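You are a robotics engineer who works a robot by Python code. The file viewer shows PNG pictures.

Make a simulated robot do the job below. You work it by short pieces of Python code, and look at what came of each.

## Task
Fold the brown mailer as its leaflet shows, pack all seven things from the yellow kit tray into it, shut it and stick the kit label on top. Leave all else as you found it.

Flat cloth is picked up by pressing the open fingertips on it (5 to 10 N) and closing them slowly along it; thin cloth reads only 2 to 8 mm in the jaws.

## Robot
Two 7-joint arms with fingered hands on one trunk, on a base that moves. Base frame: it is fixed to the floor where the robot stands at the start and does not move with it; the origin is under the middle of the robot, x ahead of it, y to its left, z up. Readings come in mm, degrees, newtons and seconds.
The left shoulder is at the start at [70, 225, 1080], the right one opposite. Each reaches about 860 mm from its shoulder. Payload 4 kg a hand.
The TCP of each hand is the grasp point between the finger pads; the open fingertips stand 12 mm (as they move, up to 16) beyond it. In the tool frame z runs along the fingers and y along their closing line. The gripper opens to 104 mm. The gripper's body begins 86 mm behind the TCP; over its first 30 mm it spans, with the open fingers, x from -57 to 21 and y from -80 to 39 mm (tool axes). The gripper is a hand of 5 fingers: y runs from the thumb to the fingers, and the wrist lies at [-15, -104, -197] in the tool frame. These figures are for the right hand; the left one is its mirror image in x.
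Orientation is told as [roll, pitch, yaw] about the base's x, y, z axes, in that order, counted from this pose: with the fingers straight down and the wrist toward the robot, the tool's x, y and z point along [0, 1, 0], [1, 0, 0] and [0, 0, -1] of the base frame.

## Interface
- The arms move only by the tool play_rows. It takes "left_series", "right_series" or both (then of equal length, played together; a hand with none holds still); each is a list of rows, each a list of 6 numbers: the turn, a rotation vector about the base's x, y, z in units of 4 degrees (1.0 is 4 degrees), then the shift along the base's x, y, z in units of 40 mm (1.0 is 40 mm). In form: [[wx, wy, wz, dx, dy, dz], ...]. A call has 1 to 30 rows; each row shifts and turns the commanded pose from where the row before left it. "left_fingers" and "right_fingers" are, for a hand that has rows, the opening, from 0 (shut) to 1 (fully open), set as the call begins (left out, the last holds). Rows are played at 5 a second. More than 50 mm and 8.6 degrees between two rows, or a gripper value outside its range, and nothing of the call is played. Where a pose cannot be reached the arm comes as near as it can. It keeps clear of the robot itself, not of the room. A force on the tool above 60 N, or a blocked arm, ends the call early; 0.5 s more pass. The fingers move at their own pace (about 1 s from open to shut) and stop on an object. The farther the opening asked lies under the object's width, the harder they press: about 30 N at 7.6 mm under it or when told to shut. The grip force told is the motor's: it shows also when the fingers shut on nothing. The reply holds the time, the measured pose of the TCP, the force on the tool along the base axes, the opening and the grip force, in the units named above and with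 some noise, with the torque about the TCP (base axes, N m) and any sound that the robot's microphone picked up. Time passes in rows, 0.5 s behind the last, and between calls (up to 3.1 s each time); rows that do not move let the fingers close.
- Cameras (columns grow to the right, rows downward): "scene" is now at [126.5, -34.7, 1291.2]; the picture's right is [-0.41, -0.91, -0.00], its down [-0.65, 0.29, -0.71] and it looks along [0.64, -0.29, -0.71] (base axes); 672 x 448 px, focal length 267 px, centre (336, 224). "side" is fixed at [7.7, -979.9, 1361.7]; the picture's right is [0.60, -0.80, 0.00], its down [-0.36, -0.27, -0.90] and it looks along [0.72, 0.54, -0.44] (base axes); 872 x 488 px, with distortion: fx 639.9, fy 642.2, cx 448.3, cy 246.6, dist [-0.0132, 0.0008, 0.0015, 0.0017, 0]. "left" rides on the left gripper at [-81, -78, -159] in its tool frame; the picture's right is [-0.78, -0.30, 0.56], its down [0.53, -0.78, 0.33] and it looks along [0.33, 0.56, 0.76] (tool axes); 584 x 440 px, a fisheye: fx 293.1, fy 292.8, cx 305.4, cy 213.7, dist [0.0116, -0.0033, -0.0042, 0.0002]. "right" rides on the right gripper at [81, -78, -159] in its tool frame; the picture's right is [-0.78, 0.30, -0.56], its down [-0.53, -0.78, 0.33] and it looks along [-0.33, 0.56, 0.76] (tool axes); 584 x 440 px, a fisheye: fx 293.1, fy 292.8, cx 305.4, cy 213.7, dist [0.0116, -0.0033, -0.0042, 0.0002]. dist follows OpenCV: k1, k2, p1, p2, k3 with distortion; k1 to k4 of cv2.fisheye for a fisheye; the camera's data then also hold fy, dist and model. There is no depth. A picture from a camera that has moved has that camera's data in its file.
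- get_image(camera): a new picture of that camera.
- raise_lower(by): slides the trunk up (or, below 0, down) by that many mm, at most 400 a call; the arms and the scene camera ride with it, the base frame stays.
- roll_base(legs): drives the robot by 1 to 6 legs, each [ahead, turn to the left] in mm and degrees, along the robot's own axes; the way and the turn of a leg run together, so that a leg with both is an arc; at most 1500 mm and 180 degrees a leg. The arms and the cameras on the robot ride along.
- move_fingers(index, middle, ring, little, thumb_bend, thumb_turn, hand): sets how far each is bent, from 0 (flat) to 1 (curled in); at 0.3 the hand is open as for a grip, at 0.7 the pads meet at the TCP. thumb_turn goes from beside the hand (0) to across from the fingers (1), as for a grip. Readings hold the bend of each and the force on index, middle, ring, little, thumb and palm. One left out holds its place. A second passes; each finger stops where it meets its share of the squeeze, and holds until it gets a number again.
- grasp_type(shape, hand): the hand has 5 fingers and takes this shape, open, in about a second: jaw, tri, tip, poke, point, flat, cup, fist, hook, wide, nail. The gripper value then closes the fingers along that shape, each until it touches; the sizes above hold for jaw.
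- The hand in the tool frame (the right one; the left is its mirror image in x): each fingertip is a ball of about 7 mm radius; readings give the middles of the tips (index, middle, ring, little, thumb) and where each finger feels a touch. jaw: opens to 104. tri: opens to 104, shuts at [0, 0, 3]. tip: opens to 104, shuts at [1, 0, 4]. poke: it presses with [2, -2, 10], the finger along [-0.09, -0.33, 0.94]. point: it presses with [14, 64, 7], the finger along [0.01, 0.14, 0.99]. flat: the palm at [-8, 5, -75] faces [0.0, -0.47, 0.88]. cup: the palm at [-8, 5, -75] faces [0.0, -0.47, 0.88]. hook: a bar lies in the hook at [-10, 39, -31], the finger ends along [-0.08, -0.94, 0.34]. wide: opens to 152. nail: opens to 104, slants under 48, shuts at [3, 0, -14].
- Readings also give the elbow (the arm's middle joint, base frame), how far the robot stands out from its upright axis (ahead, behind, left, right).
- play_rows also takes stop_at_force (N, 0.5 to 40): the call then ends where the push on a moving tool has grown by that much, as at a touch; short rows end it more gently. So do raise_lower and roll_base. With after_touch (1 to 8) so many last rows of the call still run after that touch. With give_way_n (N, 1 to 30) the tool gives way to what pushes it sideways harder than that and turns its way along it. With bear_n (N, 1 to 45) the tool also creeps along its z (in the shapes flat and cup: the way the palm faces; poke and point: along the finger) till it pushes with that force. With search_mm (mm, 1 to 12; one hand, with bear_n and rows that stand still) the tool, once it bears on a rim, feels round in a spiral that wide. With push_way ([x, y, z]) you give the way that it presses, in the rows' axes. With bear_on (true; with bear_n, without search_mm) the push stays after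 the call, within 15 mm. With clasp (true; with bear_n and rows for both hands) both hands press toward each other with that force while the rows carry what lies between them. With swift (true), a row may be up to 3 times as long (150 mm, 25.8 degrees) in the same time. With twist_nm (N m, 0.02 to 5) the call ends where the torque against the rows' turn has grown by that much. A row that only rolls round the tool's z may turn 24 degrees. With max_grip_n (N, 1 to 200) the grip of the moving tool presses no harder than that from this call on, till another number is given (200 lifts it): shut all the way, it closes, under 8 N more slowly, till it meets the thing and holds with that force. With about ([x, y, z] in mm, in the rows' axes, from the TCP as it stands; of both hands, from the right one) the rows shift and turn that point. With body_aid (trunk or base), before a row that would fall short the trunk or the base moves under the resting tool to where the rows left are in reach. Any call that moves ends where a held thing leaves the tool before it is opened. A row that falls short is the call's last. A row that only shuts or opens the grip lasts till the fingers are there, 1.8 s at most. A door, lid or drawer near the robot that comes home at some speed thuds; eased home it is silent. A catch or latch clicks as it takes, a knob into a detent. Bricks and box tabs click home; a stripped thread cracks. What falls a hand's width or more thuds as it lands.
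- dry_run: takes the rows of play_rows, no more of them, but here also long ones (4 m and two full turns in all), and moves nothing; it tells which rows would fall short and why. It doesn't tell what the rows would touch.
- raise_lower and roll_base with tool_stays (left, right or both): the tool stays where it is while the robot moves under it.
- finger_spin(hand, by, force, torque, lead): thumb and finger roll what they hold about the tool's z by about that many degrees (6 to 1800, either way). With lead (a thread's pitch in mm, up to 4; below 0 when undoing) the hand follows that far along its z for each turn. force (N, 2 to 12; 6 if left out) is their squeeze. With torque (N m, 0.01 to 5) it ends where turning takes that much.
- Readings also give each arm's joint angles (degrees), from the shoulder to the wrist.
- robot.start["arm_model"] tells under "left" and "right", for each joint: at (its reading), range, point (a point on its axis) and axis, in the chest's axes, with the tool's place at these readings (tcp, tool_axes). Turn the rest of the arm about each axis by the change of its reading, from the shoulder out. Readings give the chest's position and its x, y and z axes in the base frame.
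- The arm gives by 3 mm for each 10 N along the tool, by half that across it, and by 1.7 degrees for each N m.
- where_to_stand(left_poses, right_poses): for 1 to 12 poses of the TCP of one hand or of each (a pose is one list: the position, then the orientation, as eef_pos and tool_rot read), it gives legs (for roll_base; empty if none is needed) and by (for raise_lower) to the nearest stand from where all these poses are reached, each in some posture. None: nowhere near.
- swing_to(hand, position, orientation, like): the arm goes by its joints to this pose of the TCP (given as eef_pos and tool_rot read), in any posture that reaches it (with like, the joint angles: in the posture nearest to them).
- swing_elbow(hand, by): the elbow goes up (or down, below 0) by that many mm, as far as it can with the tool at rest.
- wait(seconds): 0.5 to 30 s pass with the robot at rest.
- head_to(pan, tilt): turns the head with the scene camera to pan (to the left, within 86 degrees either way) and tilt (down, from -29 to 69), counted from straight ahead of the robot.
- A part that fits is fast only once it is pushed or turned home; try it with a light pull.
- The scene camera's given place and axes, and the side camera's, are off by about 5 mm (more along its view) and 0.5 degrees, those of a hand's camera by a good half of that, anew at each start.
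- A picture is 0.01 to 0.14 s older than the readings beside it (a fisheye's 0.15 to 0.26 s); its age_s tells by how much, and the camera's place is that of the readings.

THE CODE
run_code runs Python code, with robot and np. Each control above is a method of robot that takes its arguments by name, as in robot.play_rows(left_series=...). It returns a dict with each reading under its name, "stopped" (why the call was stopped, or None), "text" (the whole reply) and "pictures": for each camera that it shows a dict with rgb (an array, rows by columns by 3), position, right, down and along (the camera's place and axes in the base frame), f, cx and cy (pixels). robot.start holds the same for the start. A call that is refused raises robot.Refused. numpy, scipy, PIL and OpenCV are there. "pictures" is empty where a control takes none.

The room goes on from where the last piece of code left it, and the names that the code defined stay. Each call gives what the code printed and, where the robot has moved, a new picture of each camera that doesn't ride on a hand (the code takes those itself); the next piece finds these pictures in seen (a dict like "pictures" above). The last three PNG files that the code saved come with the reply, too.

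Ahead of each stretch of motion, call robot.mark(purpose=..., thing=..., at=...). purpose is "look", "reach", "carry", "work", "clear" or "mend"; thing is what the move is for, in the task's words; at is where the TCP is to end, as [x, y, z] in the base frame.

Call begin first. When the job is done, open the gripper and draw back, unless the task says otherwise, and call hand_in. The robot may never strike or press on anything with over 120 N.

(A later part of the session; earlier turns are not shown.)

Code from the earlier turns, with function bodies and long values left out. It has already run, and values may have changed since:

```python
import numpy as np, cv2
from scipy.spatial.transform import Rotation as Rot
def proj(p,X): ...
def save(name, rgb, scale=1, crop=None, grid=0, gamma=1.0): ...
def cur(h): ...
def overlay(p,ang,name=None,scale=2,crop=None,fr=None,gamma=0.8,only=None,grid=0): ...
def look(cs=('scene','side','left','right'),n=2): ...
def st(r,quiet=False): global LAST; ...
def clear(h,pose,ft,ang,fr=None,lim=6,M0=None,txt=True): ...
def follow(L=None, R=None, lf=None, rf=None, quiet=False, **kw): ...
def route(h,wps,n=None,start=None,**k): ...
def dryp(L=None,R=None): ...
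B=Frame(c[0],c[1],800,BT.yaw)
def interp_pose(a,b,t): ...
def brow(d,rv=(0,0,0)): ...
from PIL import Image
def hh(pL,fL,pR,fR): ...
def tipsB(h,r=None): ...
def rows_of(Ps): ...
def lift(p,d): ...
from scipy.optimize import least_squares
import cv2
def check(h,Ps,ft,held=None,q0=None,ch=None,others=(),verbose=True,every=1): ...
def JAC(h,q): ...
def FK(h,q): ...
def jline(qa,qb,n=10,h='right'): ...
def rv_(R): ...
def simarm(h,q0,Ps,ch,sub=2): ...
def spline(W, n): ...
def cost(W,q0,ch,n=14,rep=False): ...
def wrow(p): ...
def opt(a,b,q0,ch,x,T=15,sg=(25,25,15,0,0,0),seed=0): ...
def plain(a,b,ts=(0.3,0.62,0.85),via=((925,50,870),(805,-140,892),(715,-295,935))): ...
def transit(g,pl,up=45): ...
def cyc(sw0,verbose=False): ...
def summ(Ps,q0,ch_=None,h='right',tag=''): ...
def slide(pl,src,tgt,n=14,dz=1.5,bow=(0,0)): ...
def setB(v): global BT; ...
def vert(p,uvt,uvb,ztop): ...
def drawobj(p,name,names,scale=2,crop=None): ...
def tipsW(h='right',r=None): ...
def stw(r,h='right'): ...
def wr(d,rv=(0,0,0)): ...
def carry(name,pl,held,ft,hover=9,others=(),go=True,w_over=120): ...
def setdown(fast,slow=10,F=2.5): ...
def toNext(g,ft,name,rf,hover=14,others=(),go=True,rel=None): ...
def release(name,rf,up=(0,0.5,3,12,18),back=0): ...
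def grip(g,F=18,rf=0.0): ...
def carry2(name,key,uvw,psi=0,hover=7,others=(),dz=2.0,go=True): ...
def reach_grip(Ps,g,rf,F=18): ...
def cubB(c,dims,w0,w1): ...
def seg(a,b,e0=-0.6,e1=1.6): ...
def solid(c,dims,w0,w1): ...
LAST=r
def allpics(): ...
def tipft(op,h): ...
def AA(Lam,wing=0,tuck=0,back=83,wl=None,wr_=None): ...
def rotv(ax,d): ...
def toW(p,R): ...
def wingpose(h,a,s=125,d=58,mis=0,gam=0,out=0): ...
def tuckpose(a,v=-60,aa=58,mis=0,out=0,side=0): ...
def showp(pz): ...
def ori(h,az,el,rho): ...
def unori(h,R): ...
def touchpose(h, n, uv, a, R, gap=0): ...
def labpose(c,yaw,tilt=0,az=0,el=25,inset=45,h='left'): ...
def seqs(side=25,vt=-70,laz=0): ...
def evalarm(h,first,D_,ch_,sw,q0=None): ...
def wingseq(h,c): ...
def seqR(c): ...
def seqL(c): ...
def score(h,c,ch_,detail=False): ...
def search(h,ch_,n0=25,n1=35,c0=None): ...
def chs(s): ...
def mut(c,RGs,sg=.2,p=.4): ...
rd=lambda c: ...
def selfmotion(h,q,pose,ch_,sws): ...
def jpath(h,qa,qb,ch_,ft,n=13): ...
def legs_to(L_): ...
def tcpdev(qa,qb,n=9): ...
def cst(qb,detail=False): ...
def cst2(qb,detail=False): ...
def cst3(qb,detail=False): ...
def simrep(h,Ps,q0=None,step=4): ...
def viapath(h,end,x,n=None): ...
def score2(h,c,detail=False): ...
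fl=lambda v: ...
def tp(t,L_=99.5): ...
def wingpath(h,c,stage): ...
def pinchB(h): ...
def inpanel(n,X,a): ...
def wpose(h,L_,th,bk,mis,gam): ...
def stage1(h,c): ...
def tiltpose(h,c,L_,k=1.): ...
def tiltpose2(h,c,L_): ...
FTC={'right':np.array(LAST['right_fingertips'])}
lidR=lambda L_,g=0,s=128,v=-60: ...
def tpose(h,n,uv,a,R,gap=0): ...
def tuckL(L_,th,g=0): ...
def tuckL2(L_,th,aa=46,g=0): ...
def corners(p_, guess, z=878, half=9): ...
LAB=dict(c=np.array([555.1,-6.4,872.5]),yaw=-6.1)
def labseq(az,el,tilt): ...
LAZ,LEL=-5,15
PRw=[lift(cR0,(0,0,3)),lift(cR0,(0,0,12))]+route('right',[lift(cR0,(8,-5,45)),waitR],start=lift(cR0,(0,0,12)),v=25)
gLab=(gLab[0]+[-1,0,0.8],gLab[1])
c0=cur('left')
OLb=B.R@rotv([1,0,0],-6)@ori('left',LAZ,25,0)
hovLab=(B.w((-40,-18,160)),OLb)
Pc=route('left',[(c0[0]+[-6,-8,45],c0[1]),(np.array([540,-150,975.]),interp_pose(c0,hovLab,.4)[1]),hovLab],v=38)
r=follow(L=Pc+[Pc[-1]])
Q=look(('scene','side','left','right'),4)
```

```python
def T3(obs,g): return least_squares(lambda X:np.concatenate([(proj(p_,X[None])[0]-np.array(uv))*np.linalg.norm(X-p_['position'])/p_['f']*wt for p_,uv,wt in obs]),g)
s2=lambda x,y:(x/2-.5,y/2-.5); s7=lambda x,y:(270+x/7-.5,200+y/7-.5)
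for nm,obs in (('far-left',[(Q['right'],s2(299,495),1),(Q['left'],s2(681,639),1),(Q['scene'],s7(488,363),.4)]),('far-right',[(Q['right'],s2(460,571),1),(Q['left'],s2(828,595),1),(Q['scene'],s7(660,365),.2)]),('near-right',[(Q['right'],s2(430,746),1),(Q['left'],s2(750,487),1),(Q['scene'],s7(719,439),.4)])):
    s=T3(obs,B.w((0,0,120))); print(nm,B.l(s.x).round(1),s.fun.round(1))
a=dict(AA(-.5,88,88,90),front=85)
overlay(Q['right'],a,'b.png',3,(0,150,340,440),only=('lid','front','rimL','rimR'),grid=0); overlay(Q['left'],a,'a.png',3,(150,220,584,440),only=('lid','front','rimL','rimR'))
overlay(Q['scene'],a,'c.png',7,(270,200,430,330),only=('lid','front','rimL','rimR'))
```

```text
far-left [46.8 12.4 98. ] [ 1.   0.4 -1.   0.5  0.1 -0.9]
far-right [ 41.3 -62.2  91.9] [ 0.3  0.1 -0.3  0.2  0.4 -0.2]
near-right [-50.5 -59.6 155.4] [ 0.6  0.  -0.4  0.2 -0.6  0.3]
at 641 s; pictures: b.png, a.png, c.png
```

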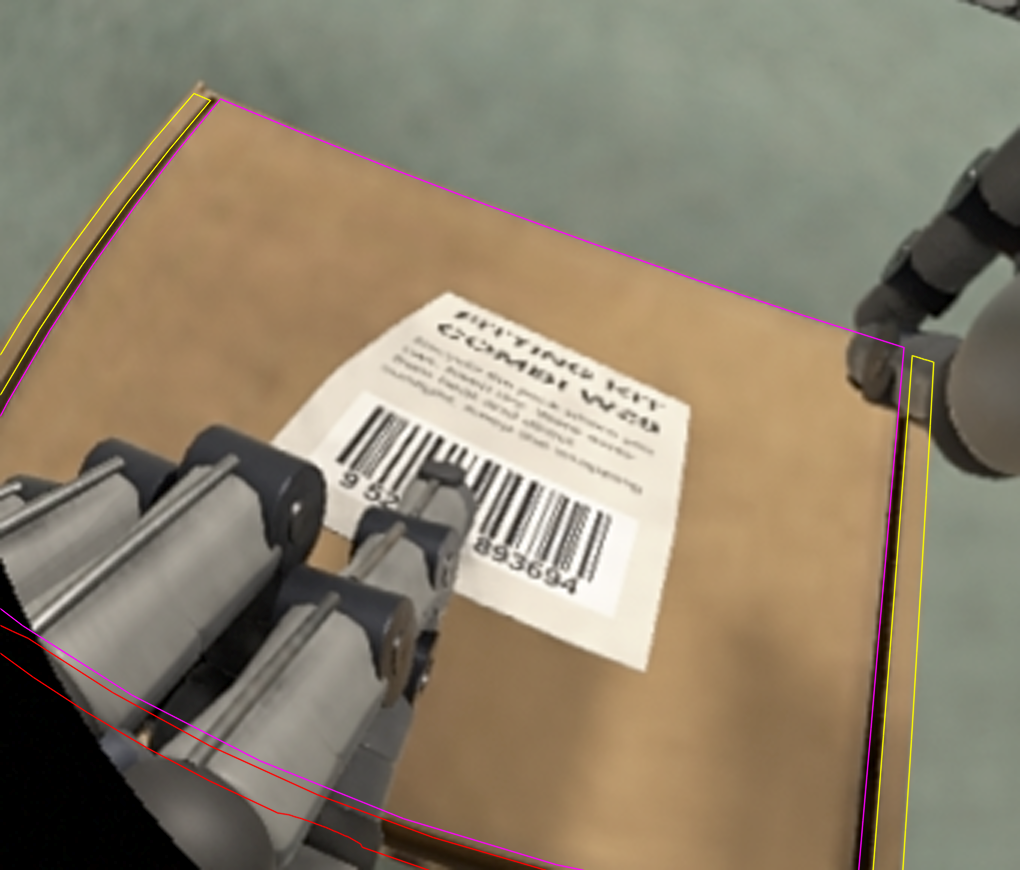

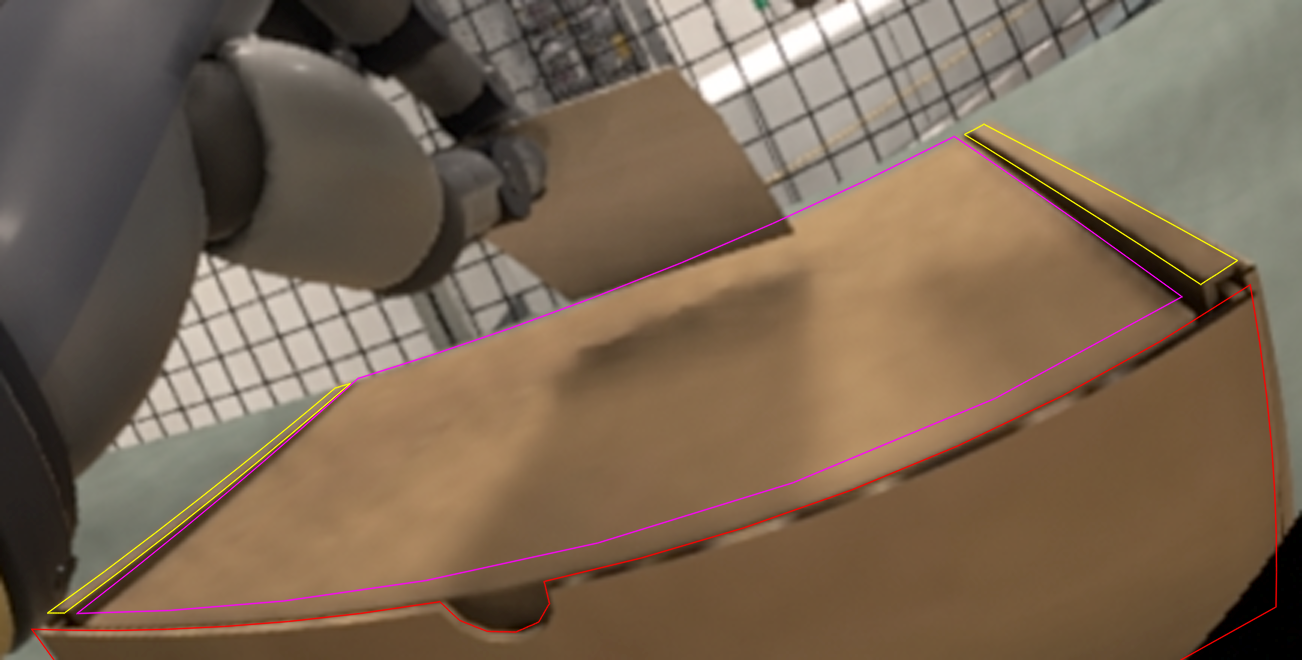

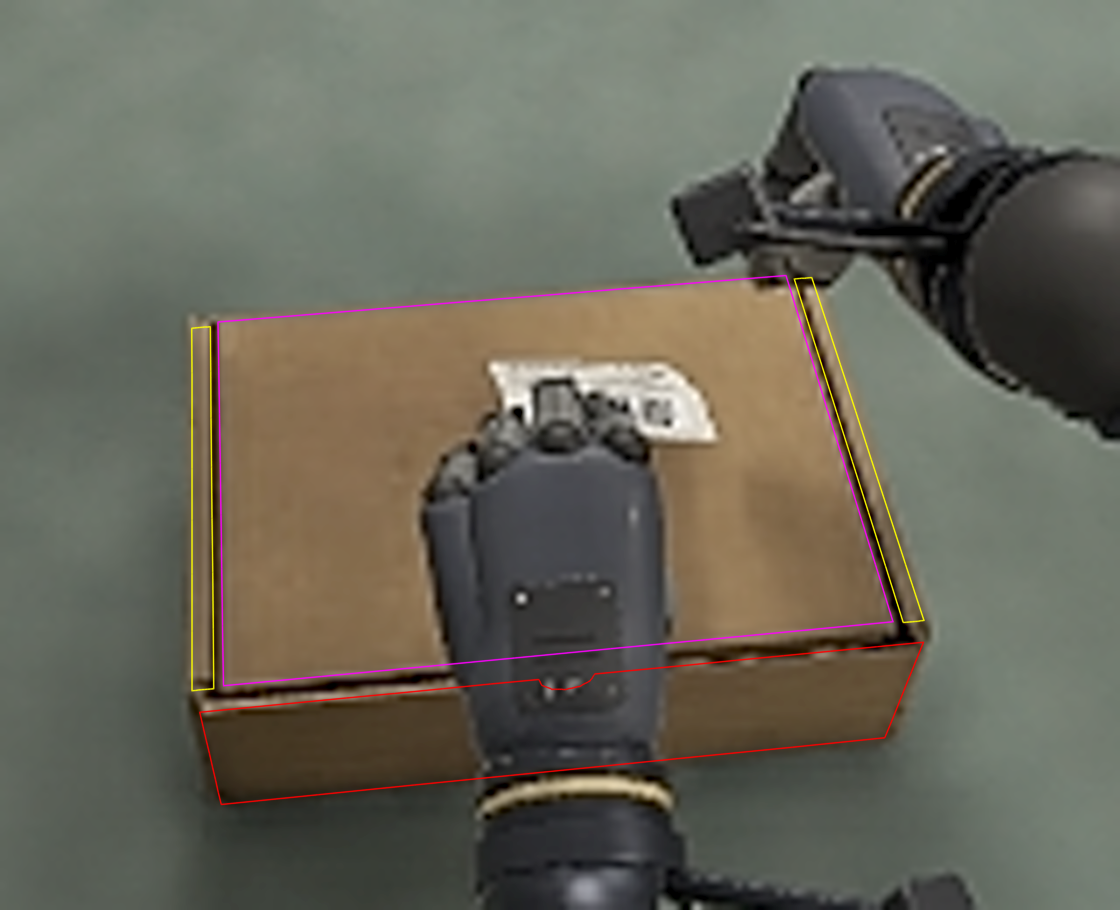

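```python
FLc,FRc=B.w((46.8,12.4,98.)),B.w((41.3,-62.2,91.9))
o=B.w((-.8,-.3,0)); setB((o[0],o[1],-10.8))
fl_,fr_=B.l(FLc),B.l(FRc); e=(fl_-fr_)/np.linalg.norm(fl_-fr_); ax=np.cross(e,[0,1,0]); Rc_=Rot.from_rotvec(ax/np.linalg.norm(ax)*np.arcsin(np.linalg.norm(ax))).as_matrix(); print(fl_.round(1),fr_.round(1),np.degrees(rv_(Rc_)).round(1))
Rw_=B.R@Rc_@B.R.T; mid_=(FLc+FRc)/2; tgt_=B.w((56.5,-18,94))
cmdL=Pc[-1]; newL=(tgt_+Rw_@(cmdL[0]-mid_),Rw_@cmdL[1]); print(showp(newL))
Ps=[interp_pose(cmdL,newL,t) for t in (.15,.45,.8,1,1)]
print(hh(newL,FTC['left'],cur('right'),FTC['right'])); simrep('left',Ps)
r=robot.play_rows(left_series=rows_of([cmdL]+Ps)); st(r); cmdL=newL
Q=look(('scene','left','right'),4); save('a.png',Q['left']['rgb'],6,(290,220,450,350),gamma=.7,grid=10); save('b.png',Q['right']['rgb'],6,(80,220,260,390),gamma=.8,grid=10)
```

```text
[47.5 13.  98. ] [ 42.5 -61.6  91.9] [-4.7  0.   3.8]
([-28.0, -12.0, 159.0], [-25.0, -64.0, 21.0], 'z', [0.91, -0.09, -0.4], 'wrist', [-250.0, -11.0, 145.0])
(74.7, np.str_('index'), np.str_('thumb'))
left n 5 marg [91.0, 21.0, 75.0, 69.0, 81.0, 46.0, 58.0] q6 -69.0 -66.0 dq 2.0 ey 193.0 leaf 286 err 0.0 sw [32, 31] qe [26.0, -2.0, -70.0, 71.0, -83.0, -69.0, 114.0]
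t 642.5
   L [-27.0, -13.4, 158.2] [-24.9, -63.4, 21.8] F [-0.3, -0.4, -0.9] open 0.1 ff [10.8, 0.1, 0.0, 0.0, 10.5, 0.0]
   R [28.9, -96.2, 166.3] [15.2, -16.0, -8.7] F [-0.2, 0.2, 0.3] open 0.0 ff [0.0, 0.0, 0.0, 0.0, 0.0, 0.0]
at 643 s; pictures: scene, side, a.png, b.png
```

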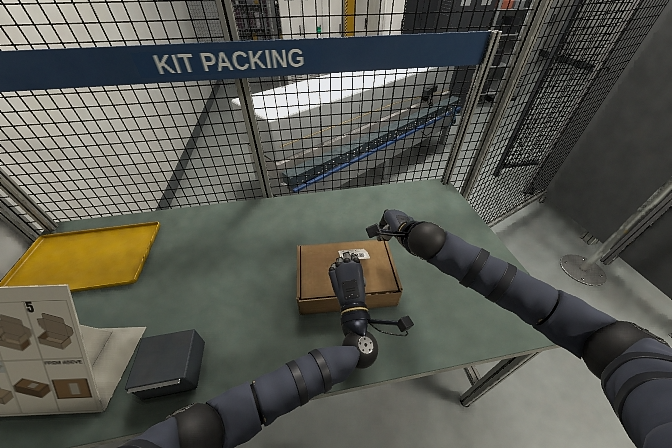

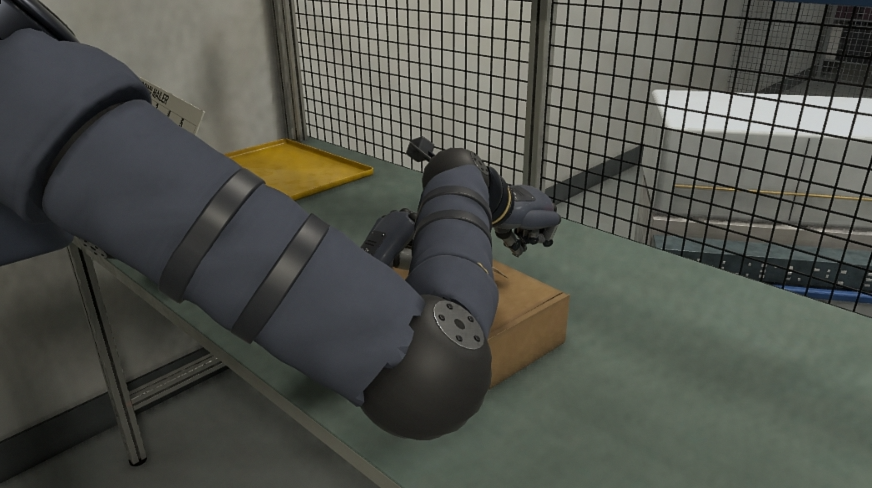

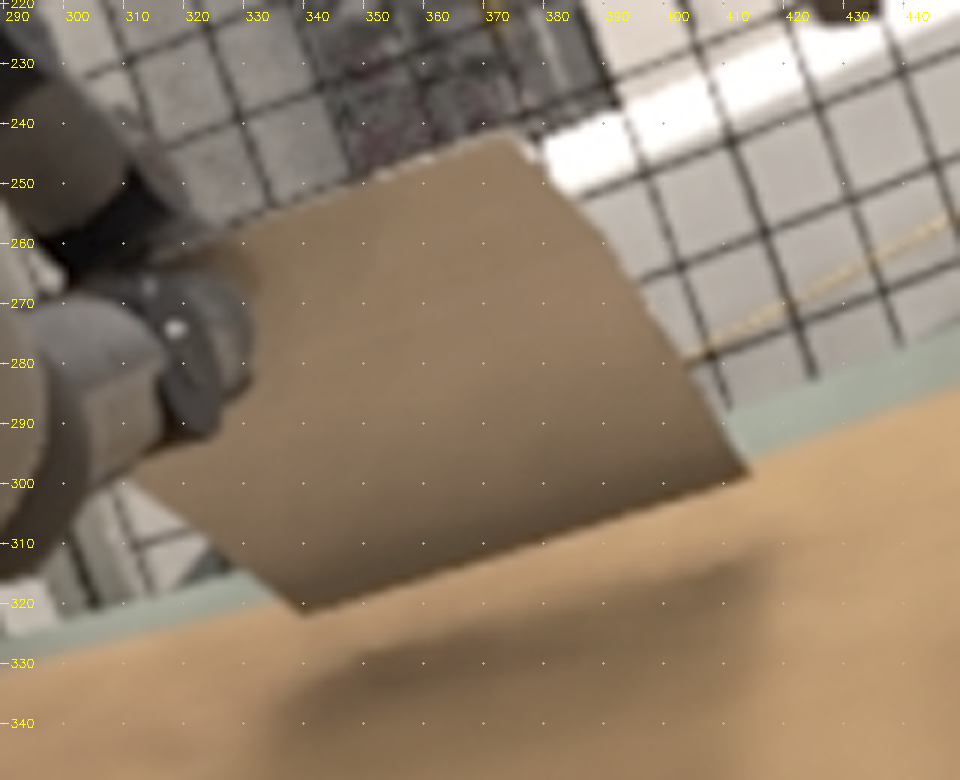

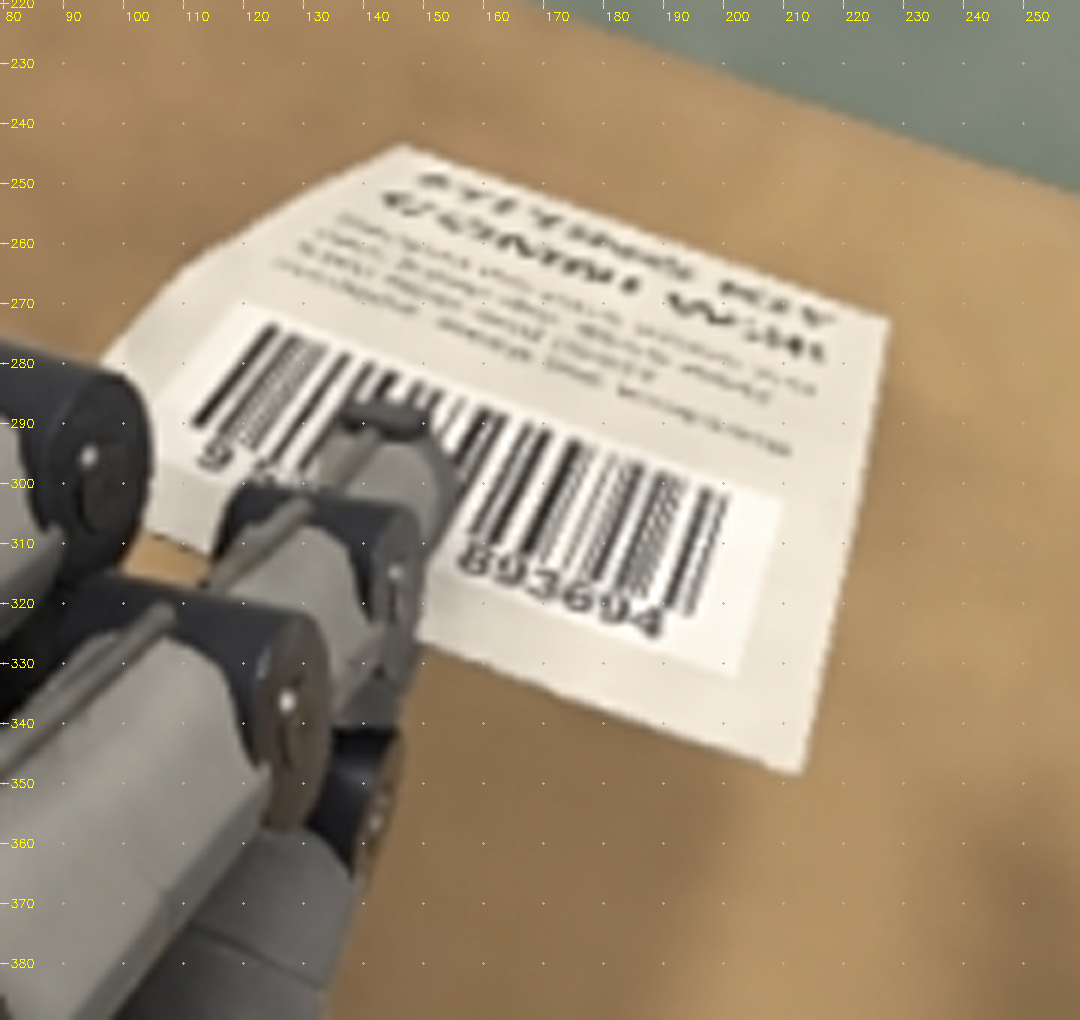

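```python
sL=lambda x,y:(290+x/6-.5,220+y/6-.5); sR=lambda x,y:(80+x/6-.5,220+y/6-.5)
for nm,obs in (('far-left',[(Q['right'],sR(403,143),1),(Q['left'],sL(302,617),1)]),('far-right',[(Q['right'],sR(891,319),1),(Q['left'],sL(752,476),1)]),('near-right',[(Q['right'],sR(801,776),1),(Q['left'],sL(506,126),1)]),('kink-right',[(Q['right'],sR(862,500),1),(Q['left'],sL(604,238),1)])):
    s=T3(obs,B.w((0,0,120))); print(nm,B.l(s.x).round(1),s.fun.round(1))
print(pinchB('left'))
a=dict(AA(-1.3,88,88,90),front=85)
for dz,du in ((-30,-8),(-40,-11),(-44,-12),(-48,-13)):
    pz=lift(cmdL,(du,0,dz)); print(dz,clear('left',pz,np.array(LAST['left_fingertips']),a,lim=16),'|',clear('left',pz,tipft(.12,'left'),a,lim=16))
    for o_ in ((35,68,42),(60,62,50),(75,60,70)):
        pr_=tpose('right','lid',(175.5+91.3-42,-18),a,ori('right',*o_)); print('    ',o_,hh(pz,FTC['left'],pr_,FTC['right']))
```

```text
far-left [56.1 18.  89.7] [ 1.4  0.1 -1.3  0.4]
far-right [ 54.9 -58.8  91.2] [ 1.   0.1 -0.9  0.5]
near-right [-37.4 -57.  158.6] [ 1.1  0.  -1.   0.5]
kink-right [ -0.  -57.4 140.4] [ 0.7  0.1 -0.6  0.3]
[-24.95 -15.7  154.95]
-30  | 
     (35, 68, 42) (8.5, np.str_('index'), np.str_('thenar'))
     (60, 62, 50) (26.4, np.str_('index'), np.str_('thenar'))
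     (75, 60, 70) (32.5, np.str_('index'), np.str_('thenar'))
-40  | thumb-lid:13.0
     (35, 68, 42) (15.0, np.str_('index'), np.str_('thenar'))
     (60, 62, 50) (30.7, np.str_('index'), np.str_('thenar'))
     (75, 60, 70) (36.7, np.str_('index'), np.str_('thenar'))
-44 thumb-lid:15.4 | thumb-lid:9.0, thenar-front:14.2, thumb-front:15.4
     (35, 68, 42) (17.8, np.str_('index'), np.str_('thenar'))
     (60, 62, 50) (32.7, np.str_('index'), np.str_('thenar'))
     (75, 60, 70) (38.7, np.str_('index'), np.str_('thenar'))
-48 thumb-lid:11.5, thenar-front:13.2, thumb-front:14.7 | thumb-lid:5.0, thenar-front:10.2, thumb-front:11.2, thumb-tuck:12.1, thenar-lid:16.0, thenar-tuck:16.0
     (35, 68, 42) (20.8, np.str_('index'), np.str_('thenar'))
     (60, 62, 50) (34.6, np.str_('index'), np.str_('thenar'))
     (75, 60, 70) (40.9, np.str_('index'), np.str_('thenar'))
at 643 s; pictures: none, as the robot has not moved
```

```python
steps=[(1,1.5,-2),(1.5,2.3,-6),(-1.5,2.3,-12),(-6,2.3,-20.5),(-10.5,2.3,-30.5),(-13,2.3,-40),(-14,2.3,-45.5)]
PLd=[lift(cmdL,d) for d in steps]
O2=ori('right',60,62,50); a=dict(AA(-1.3,88,88,90),front=85)
onlab=lambda u,v,g=0: tpose('right','lid',(175.5+91.3-u,v),a,O2,gap=g)
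hR2=onlab(40,-20,22)
PRd=[interp_pose(PRw[-1],hR2,t) for t in (.03,.1,.22,.4,.6,.8,.94,1.)]; PLd+=[PLd[-1]]
print([hh(p1,FTC['left'],p2,FTC['right'])[0] for p1,p2 in zip(PLd,PRd)]); simrep('right',PRd)
r=robot.play_rows(left_series=rows_of([cmdL]+PLd),right_series=rows_of([PRw[-1]]+PRd)); st(r); cmdL=PLd[-1]; cmdR=PRd[-1]
print(pinchB('left'),tipsB('right')[0],tipsB('right')[4])
Q=look(('scene','left','right'),4); save('a.png',Q['left']['rgb'],5,(260,190,480,340),gamma=.7); 
def targetov(p_,name,scale,crop):
    im=save(None,p_['rgb'],scale,crop,gamma=.8); C=np.array([(57,20,85.3),(57,-56,85.3),(-57,-56,83),(-57,20,83)],float); X=B.w(np.vstack([np.linspace(C[i],C[(i+1)%4],10) for i in range(4)]))
    cv2.polylines(im,[((proj(p_,X)-crop[:2]+.5)*scale).astype(np.int32)],True,(255,0,0),1); Image.fromarray(im).save(name)
targetov(Q['right'],'b.png',4,(130,180,430,440)); targetov(Q['scene'],'c.png',7,(270,200,430,330))
```

```text
[73.7, 70.4, 65.1, 58.2, 52.4, 47.7, 44.7, 41.9]
right n 8 marg [105.0, 59.0, 87.0, 43.0, 138.0, 60.0, 103.0] q6 -55.0 -30.0 dq 5.0 ey 406.0 leaf 641 err 0.0 sw [62, 63] qe [41.0, 36.0, -60.0, 87.0, 26.0, -30.0, 57.0]
t 644.5
   L [-41.8, -10.8, 113.1] [-24.9, -63.4, 21.7] F [0.5, -0.3, -0.3] open 0.1 ff [10.7, 0.0, 0.0, 0.0, 10.6, 0.0]
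   R [36.6, -21.8, 117.0] [22.4, -17.8, 6.4] F [-0.2, -0.0, 0.7] open 0.0 ff [0.0, 0.0, 0.0, 0.0, 0.0, 0.1]
[-39.65 -13.15 109.85] [43.5, -18.1, 115.6] [34.2, -22.4, 114.0]
at 644 s; pictures: scene, side, a.png, b.png, c.png
```

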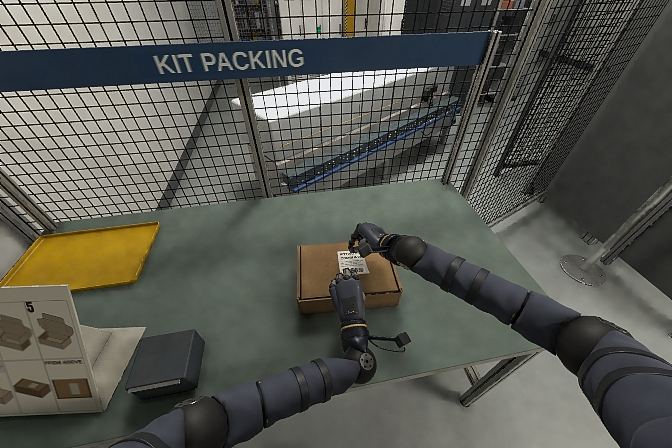

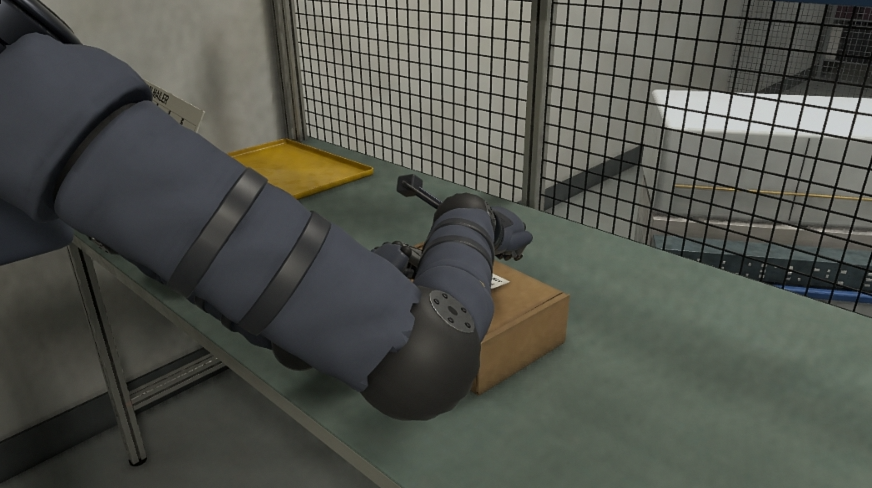

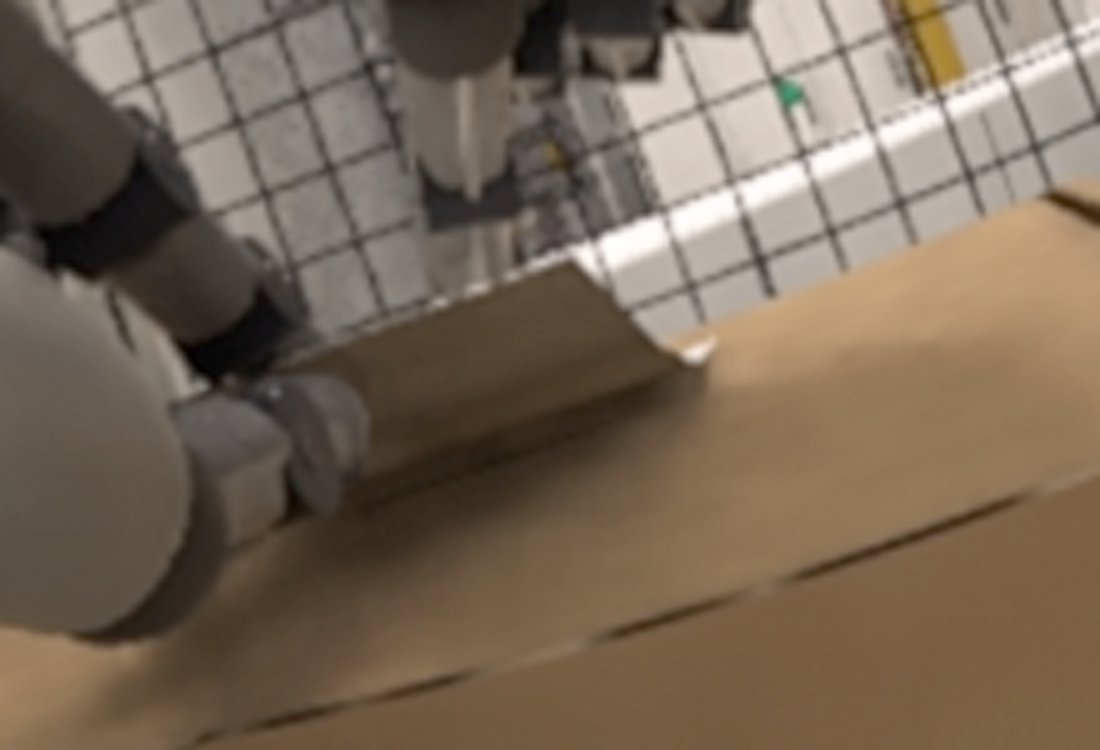

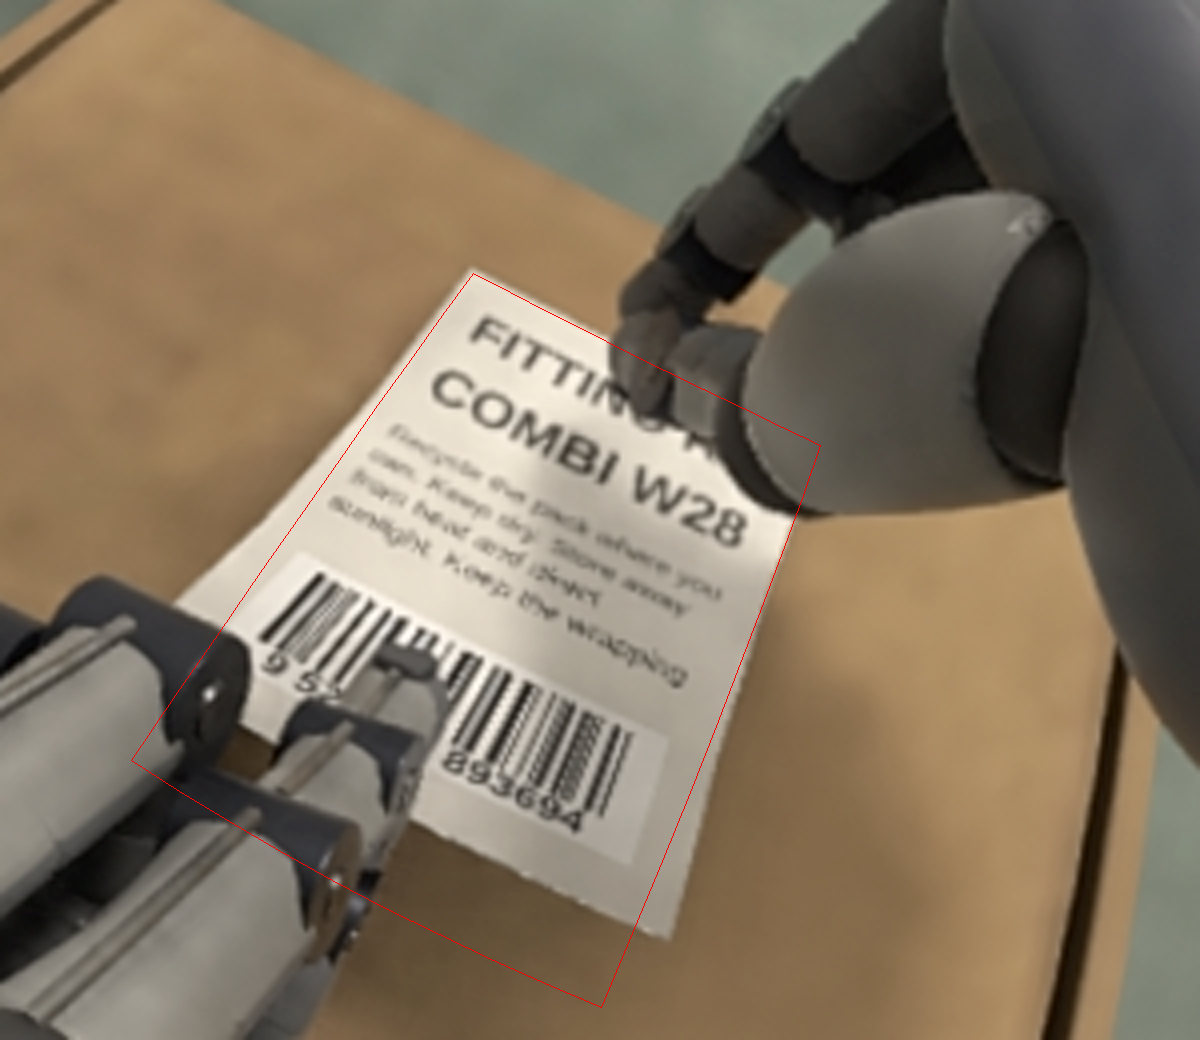

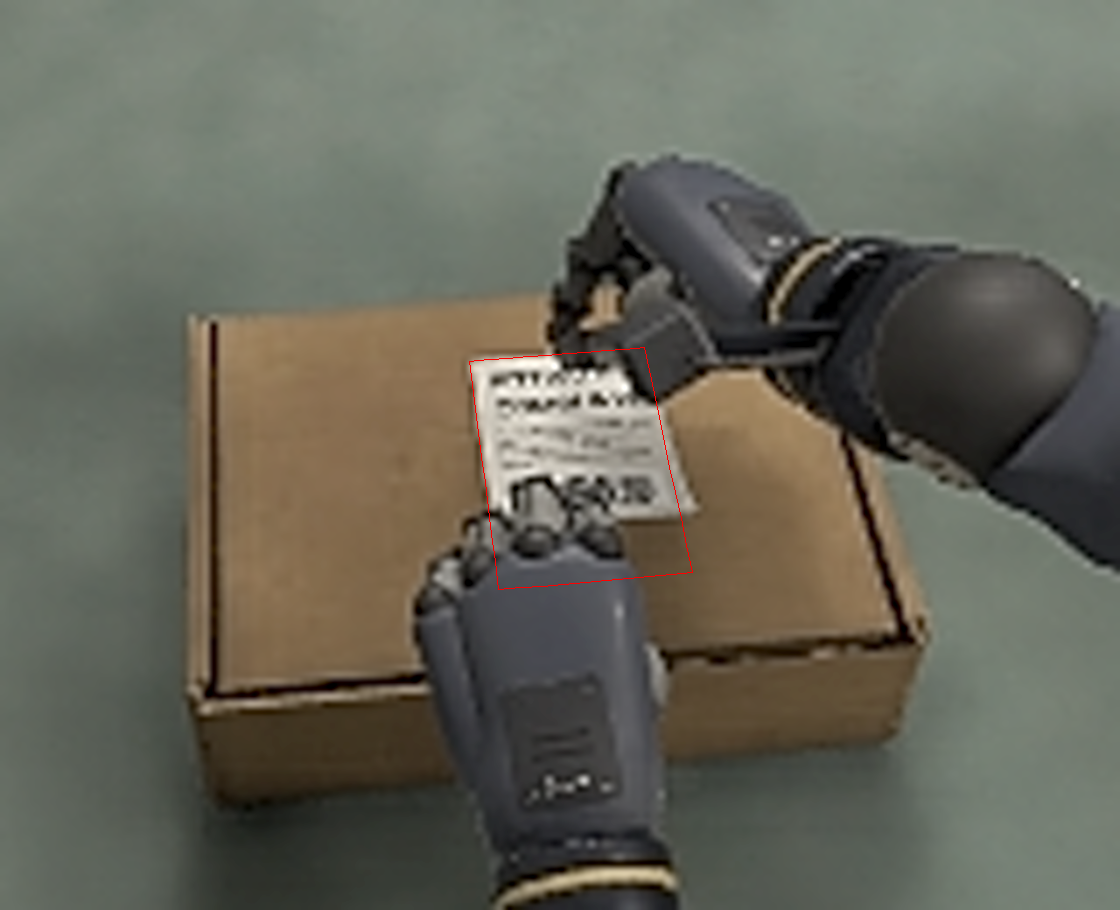

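```python
robot.mark(purpose='work',thing='kit label',at=fl(onlab(43,-20)[0]))
r=robot.play_rows(right_series=[brow((2,1,-8)),brow((2,1,-6))]+[brow((0,0,-3))]*5,stop_at_force=5); st(r); print(tipsB('right')[0],tipsB('right')[4])
r=robot.play_rows(right_series=[[0]*6]*5,bear_n=10,push_way=[0,0,-1],bear_on=True); st(r); print(tipsB('right')[0],tipsB('right')[4])
Q=look(('left','right'),3); save('a.png',Q['left']['rgb'],5,(260,190,480,340),gamma=.7); targetov(Q['right'],'b.png',4,(130,180,430,440))
```

```text
t 646.6
   L [-41.8, -10.7, 113.1] [-24.9, -63.5, 21.7] F [0.7, -0.8, 1.1] open 0.1 ff [10.8, 0.1, 0.1, 0.1, 10.7, 0.0]
   R [39.2, -20.2, 97.5] [22.4, -17.8, 6.4] F [-0.4, 0.5, 0.6] open 0.0 ff [0.0, 0.1, 0.1, 0.0, 0.1, 0.0]
   >> stopped in row 7 (right hand): the force on the tool changed by as much as was asked; the commanded pose now lies on the row's line, as far along as the tool got
[46.1, -16.5, 96.1] [36.9, -20.8, 94.5]
t 647.7
   L [-41.9, -10.7, 113.3] [-24.9, -63.5, 21.7] F [1.9, -0.2, -1.0] open 0.1 ff [10.5, 0.0, 0.0, 0.0, 10.5, 0.0]
   R [39.7, -20.2, 98.5] [22.5, -18.0, 6.2] F [-1.3, -1.0, 9.5] open 0.0 ff [0.0, 0.0, 0.0, 0.0, 0.0, 0.1]
[47.9, -16.4, 97.1] [38.9, -18.9, 96.4]
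at 648 s; pictures: scene, side, a.png, b.png
```

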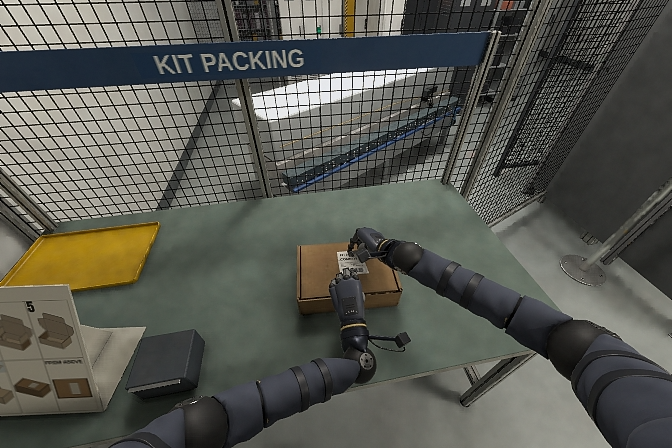

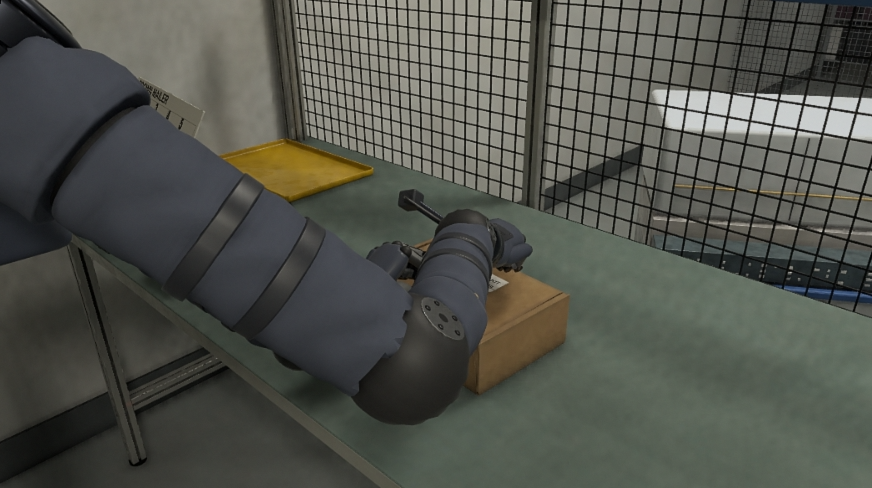

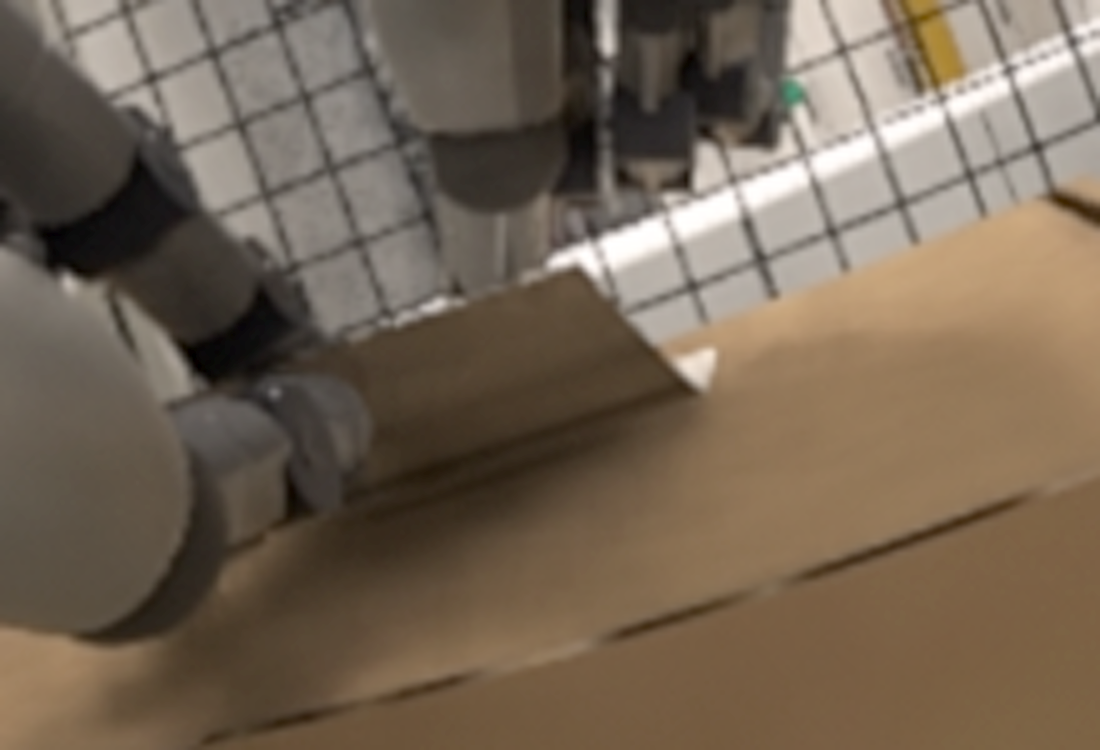

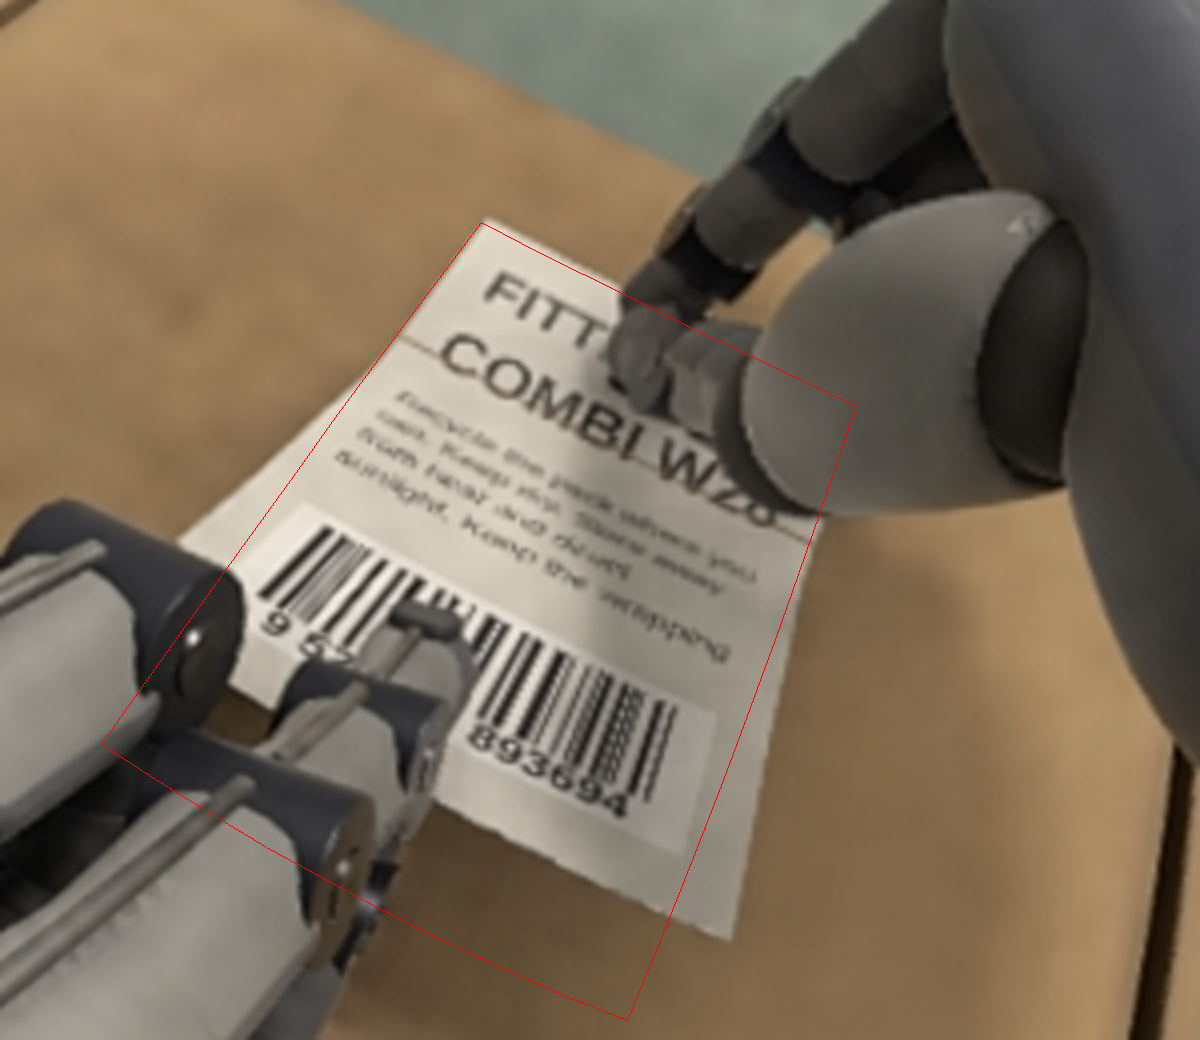

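```python
robot.mark(purpose='clear',thing='kit label',at=fl(B.w((-190,130,190))))
r=robot.play_rows(left_series=[brow((0,0,0)),brow((-4,0,0)),brow((-10,0,0)),brow((-16,0,1)),brow((-20,2,6)),brow((-20,8,12))],left_fingers=0.13); st(r)
Q=look(('scene','left','right'),3); save('a.png',Q['left']['rgb'],5,(260,170,480,320),gamma=.7); targetov(Q['right'],'b.png',4,(130,180,430,440))
```

```text
t 650.2
   L [-113.6, 1.4, 134.1] [-24.9, -63.4, 21.6] F [-0.4, 0.5, -0.5] open 19.5 ff [0.0, 0.0, 0.0, 0.1, 0.5, 0.1]
   R [39.4, -19.2, 96.7] [22.3, -17.7, 6.4] F [-1.3, 0.5, 9.5] open 0.0 ff [0.0, 0.0, 0.1, 0.1, 0.0, 0.0]
at 650 s; pictures: scene, side, a.png, b.png
```

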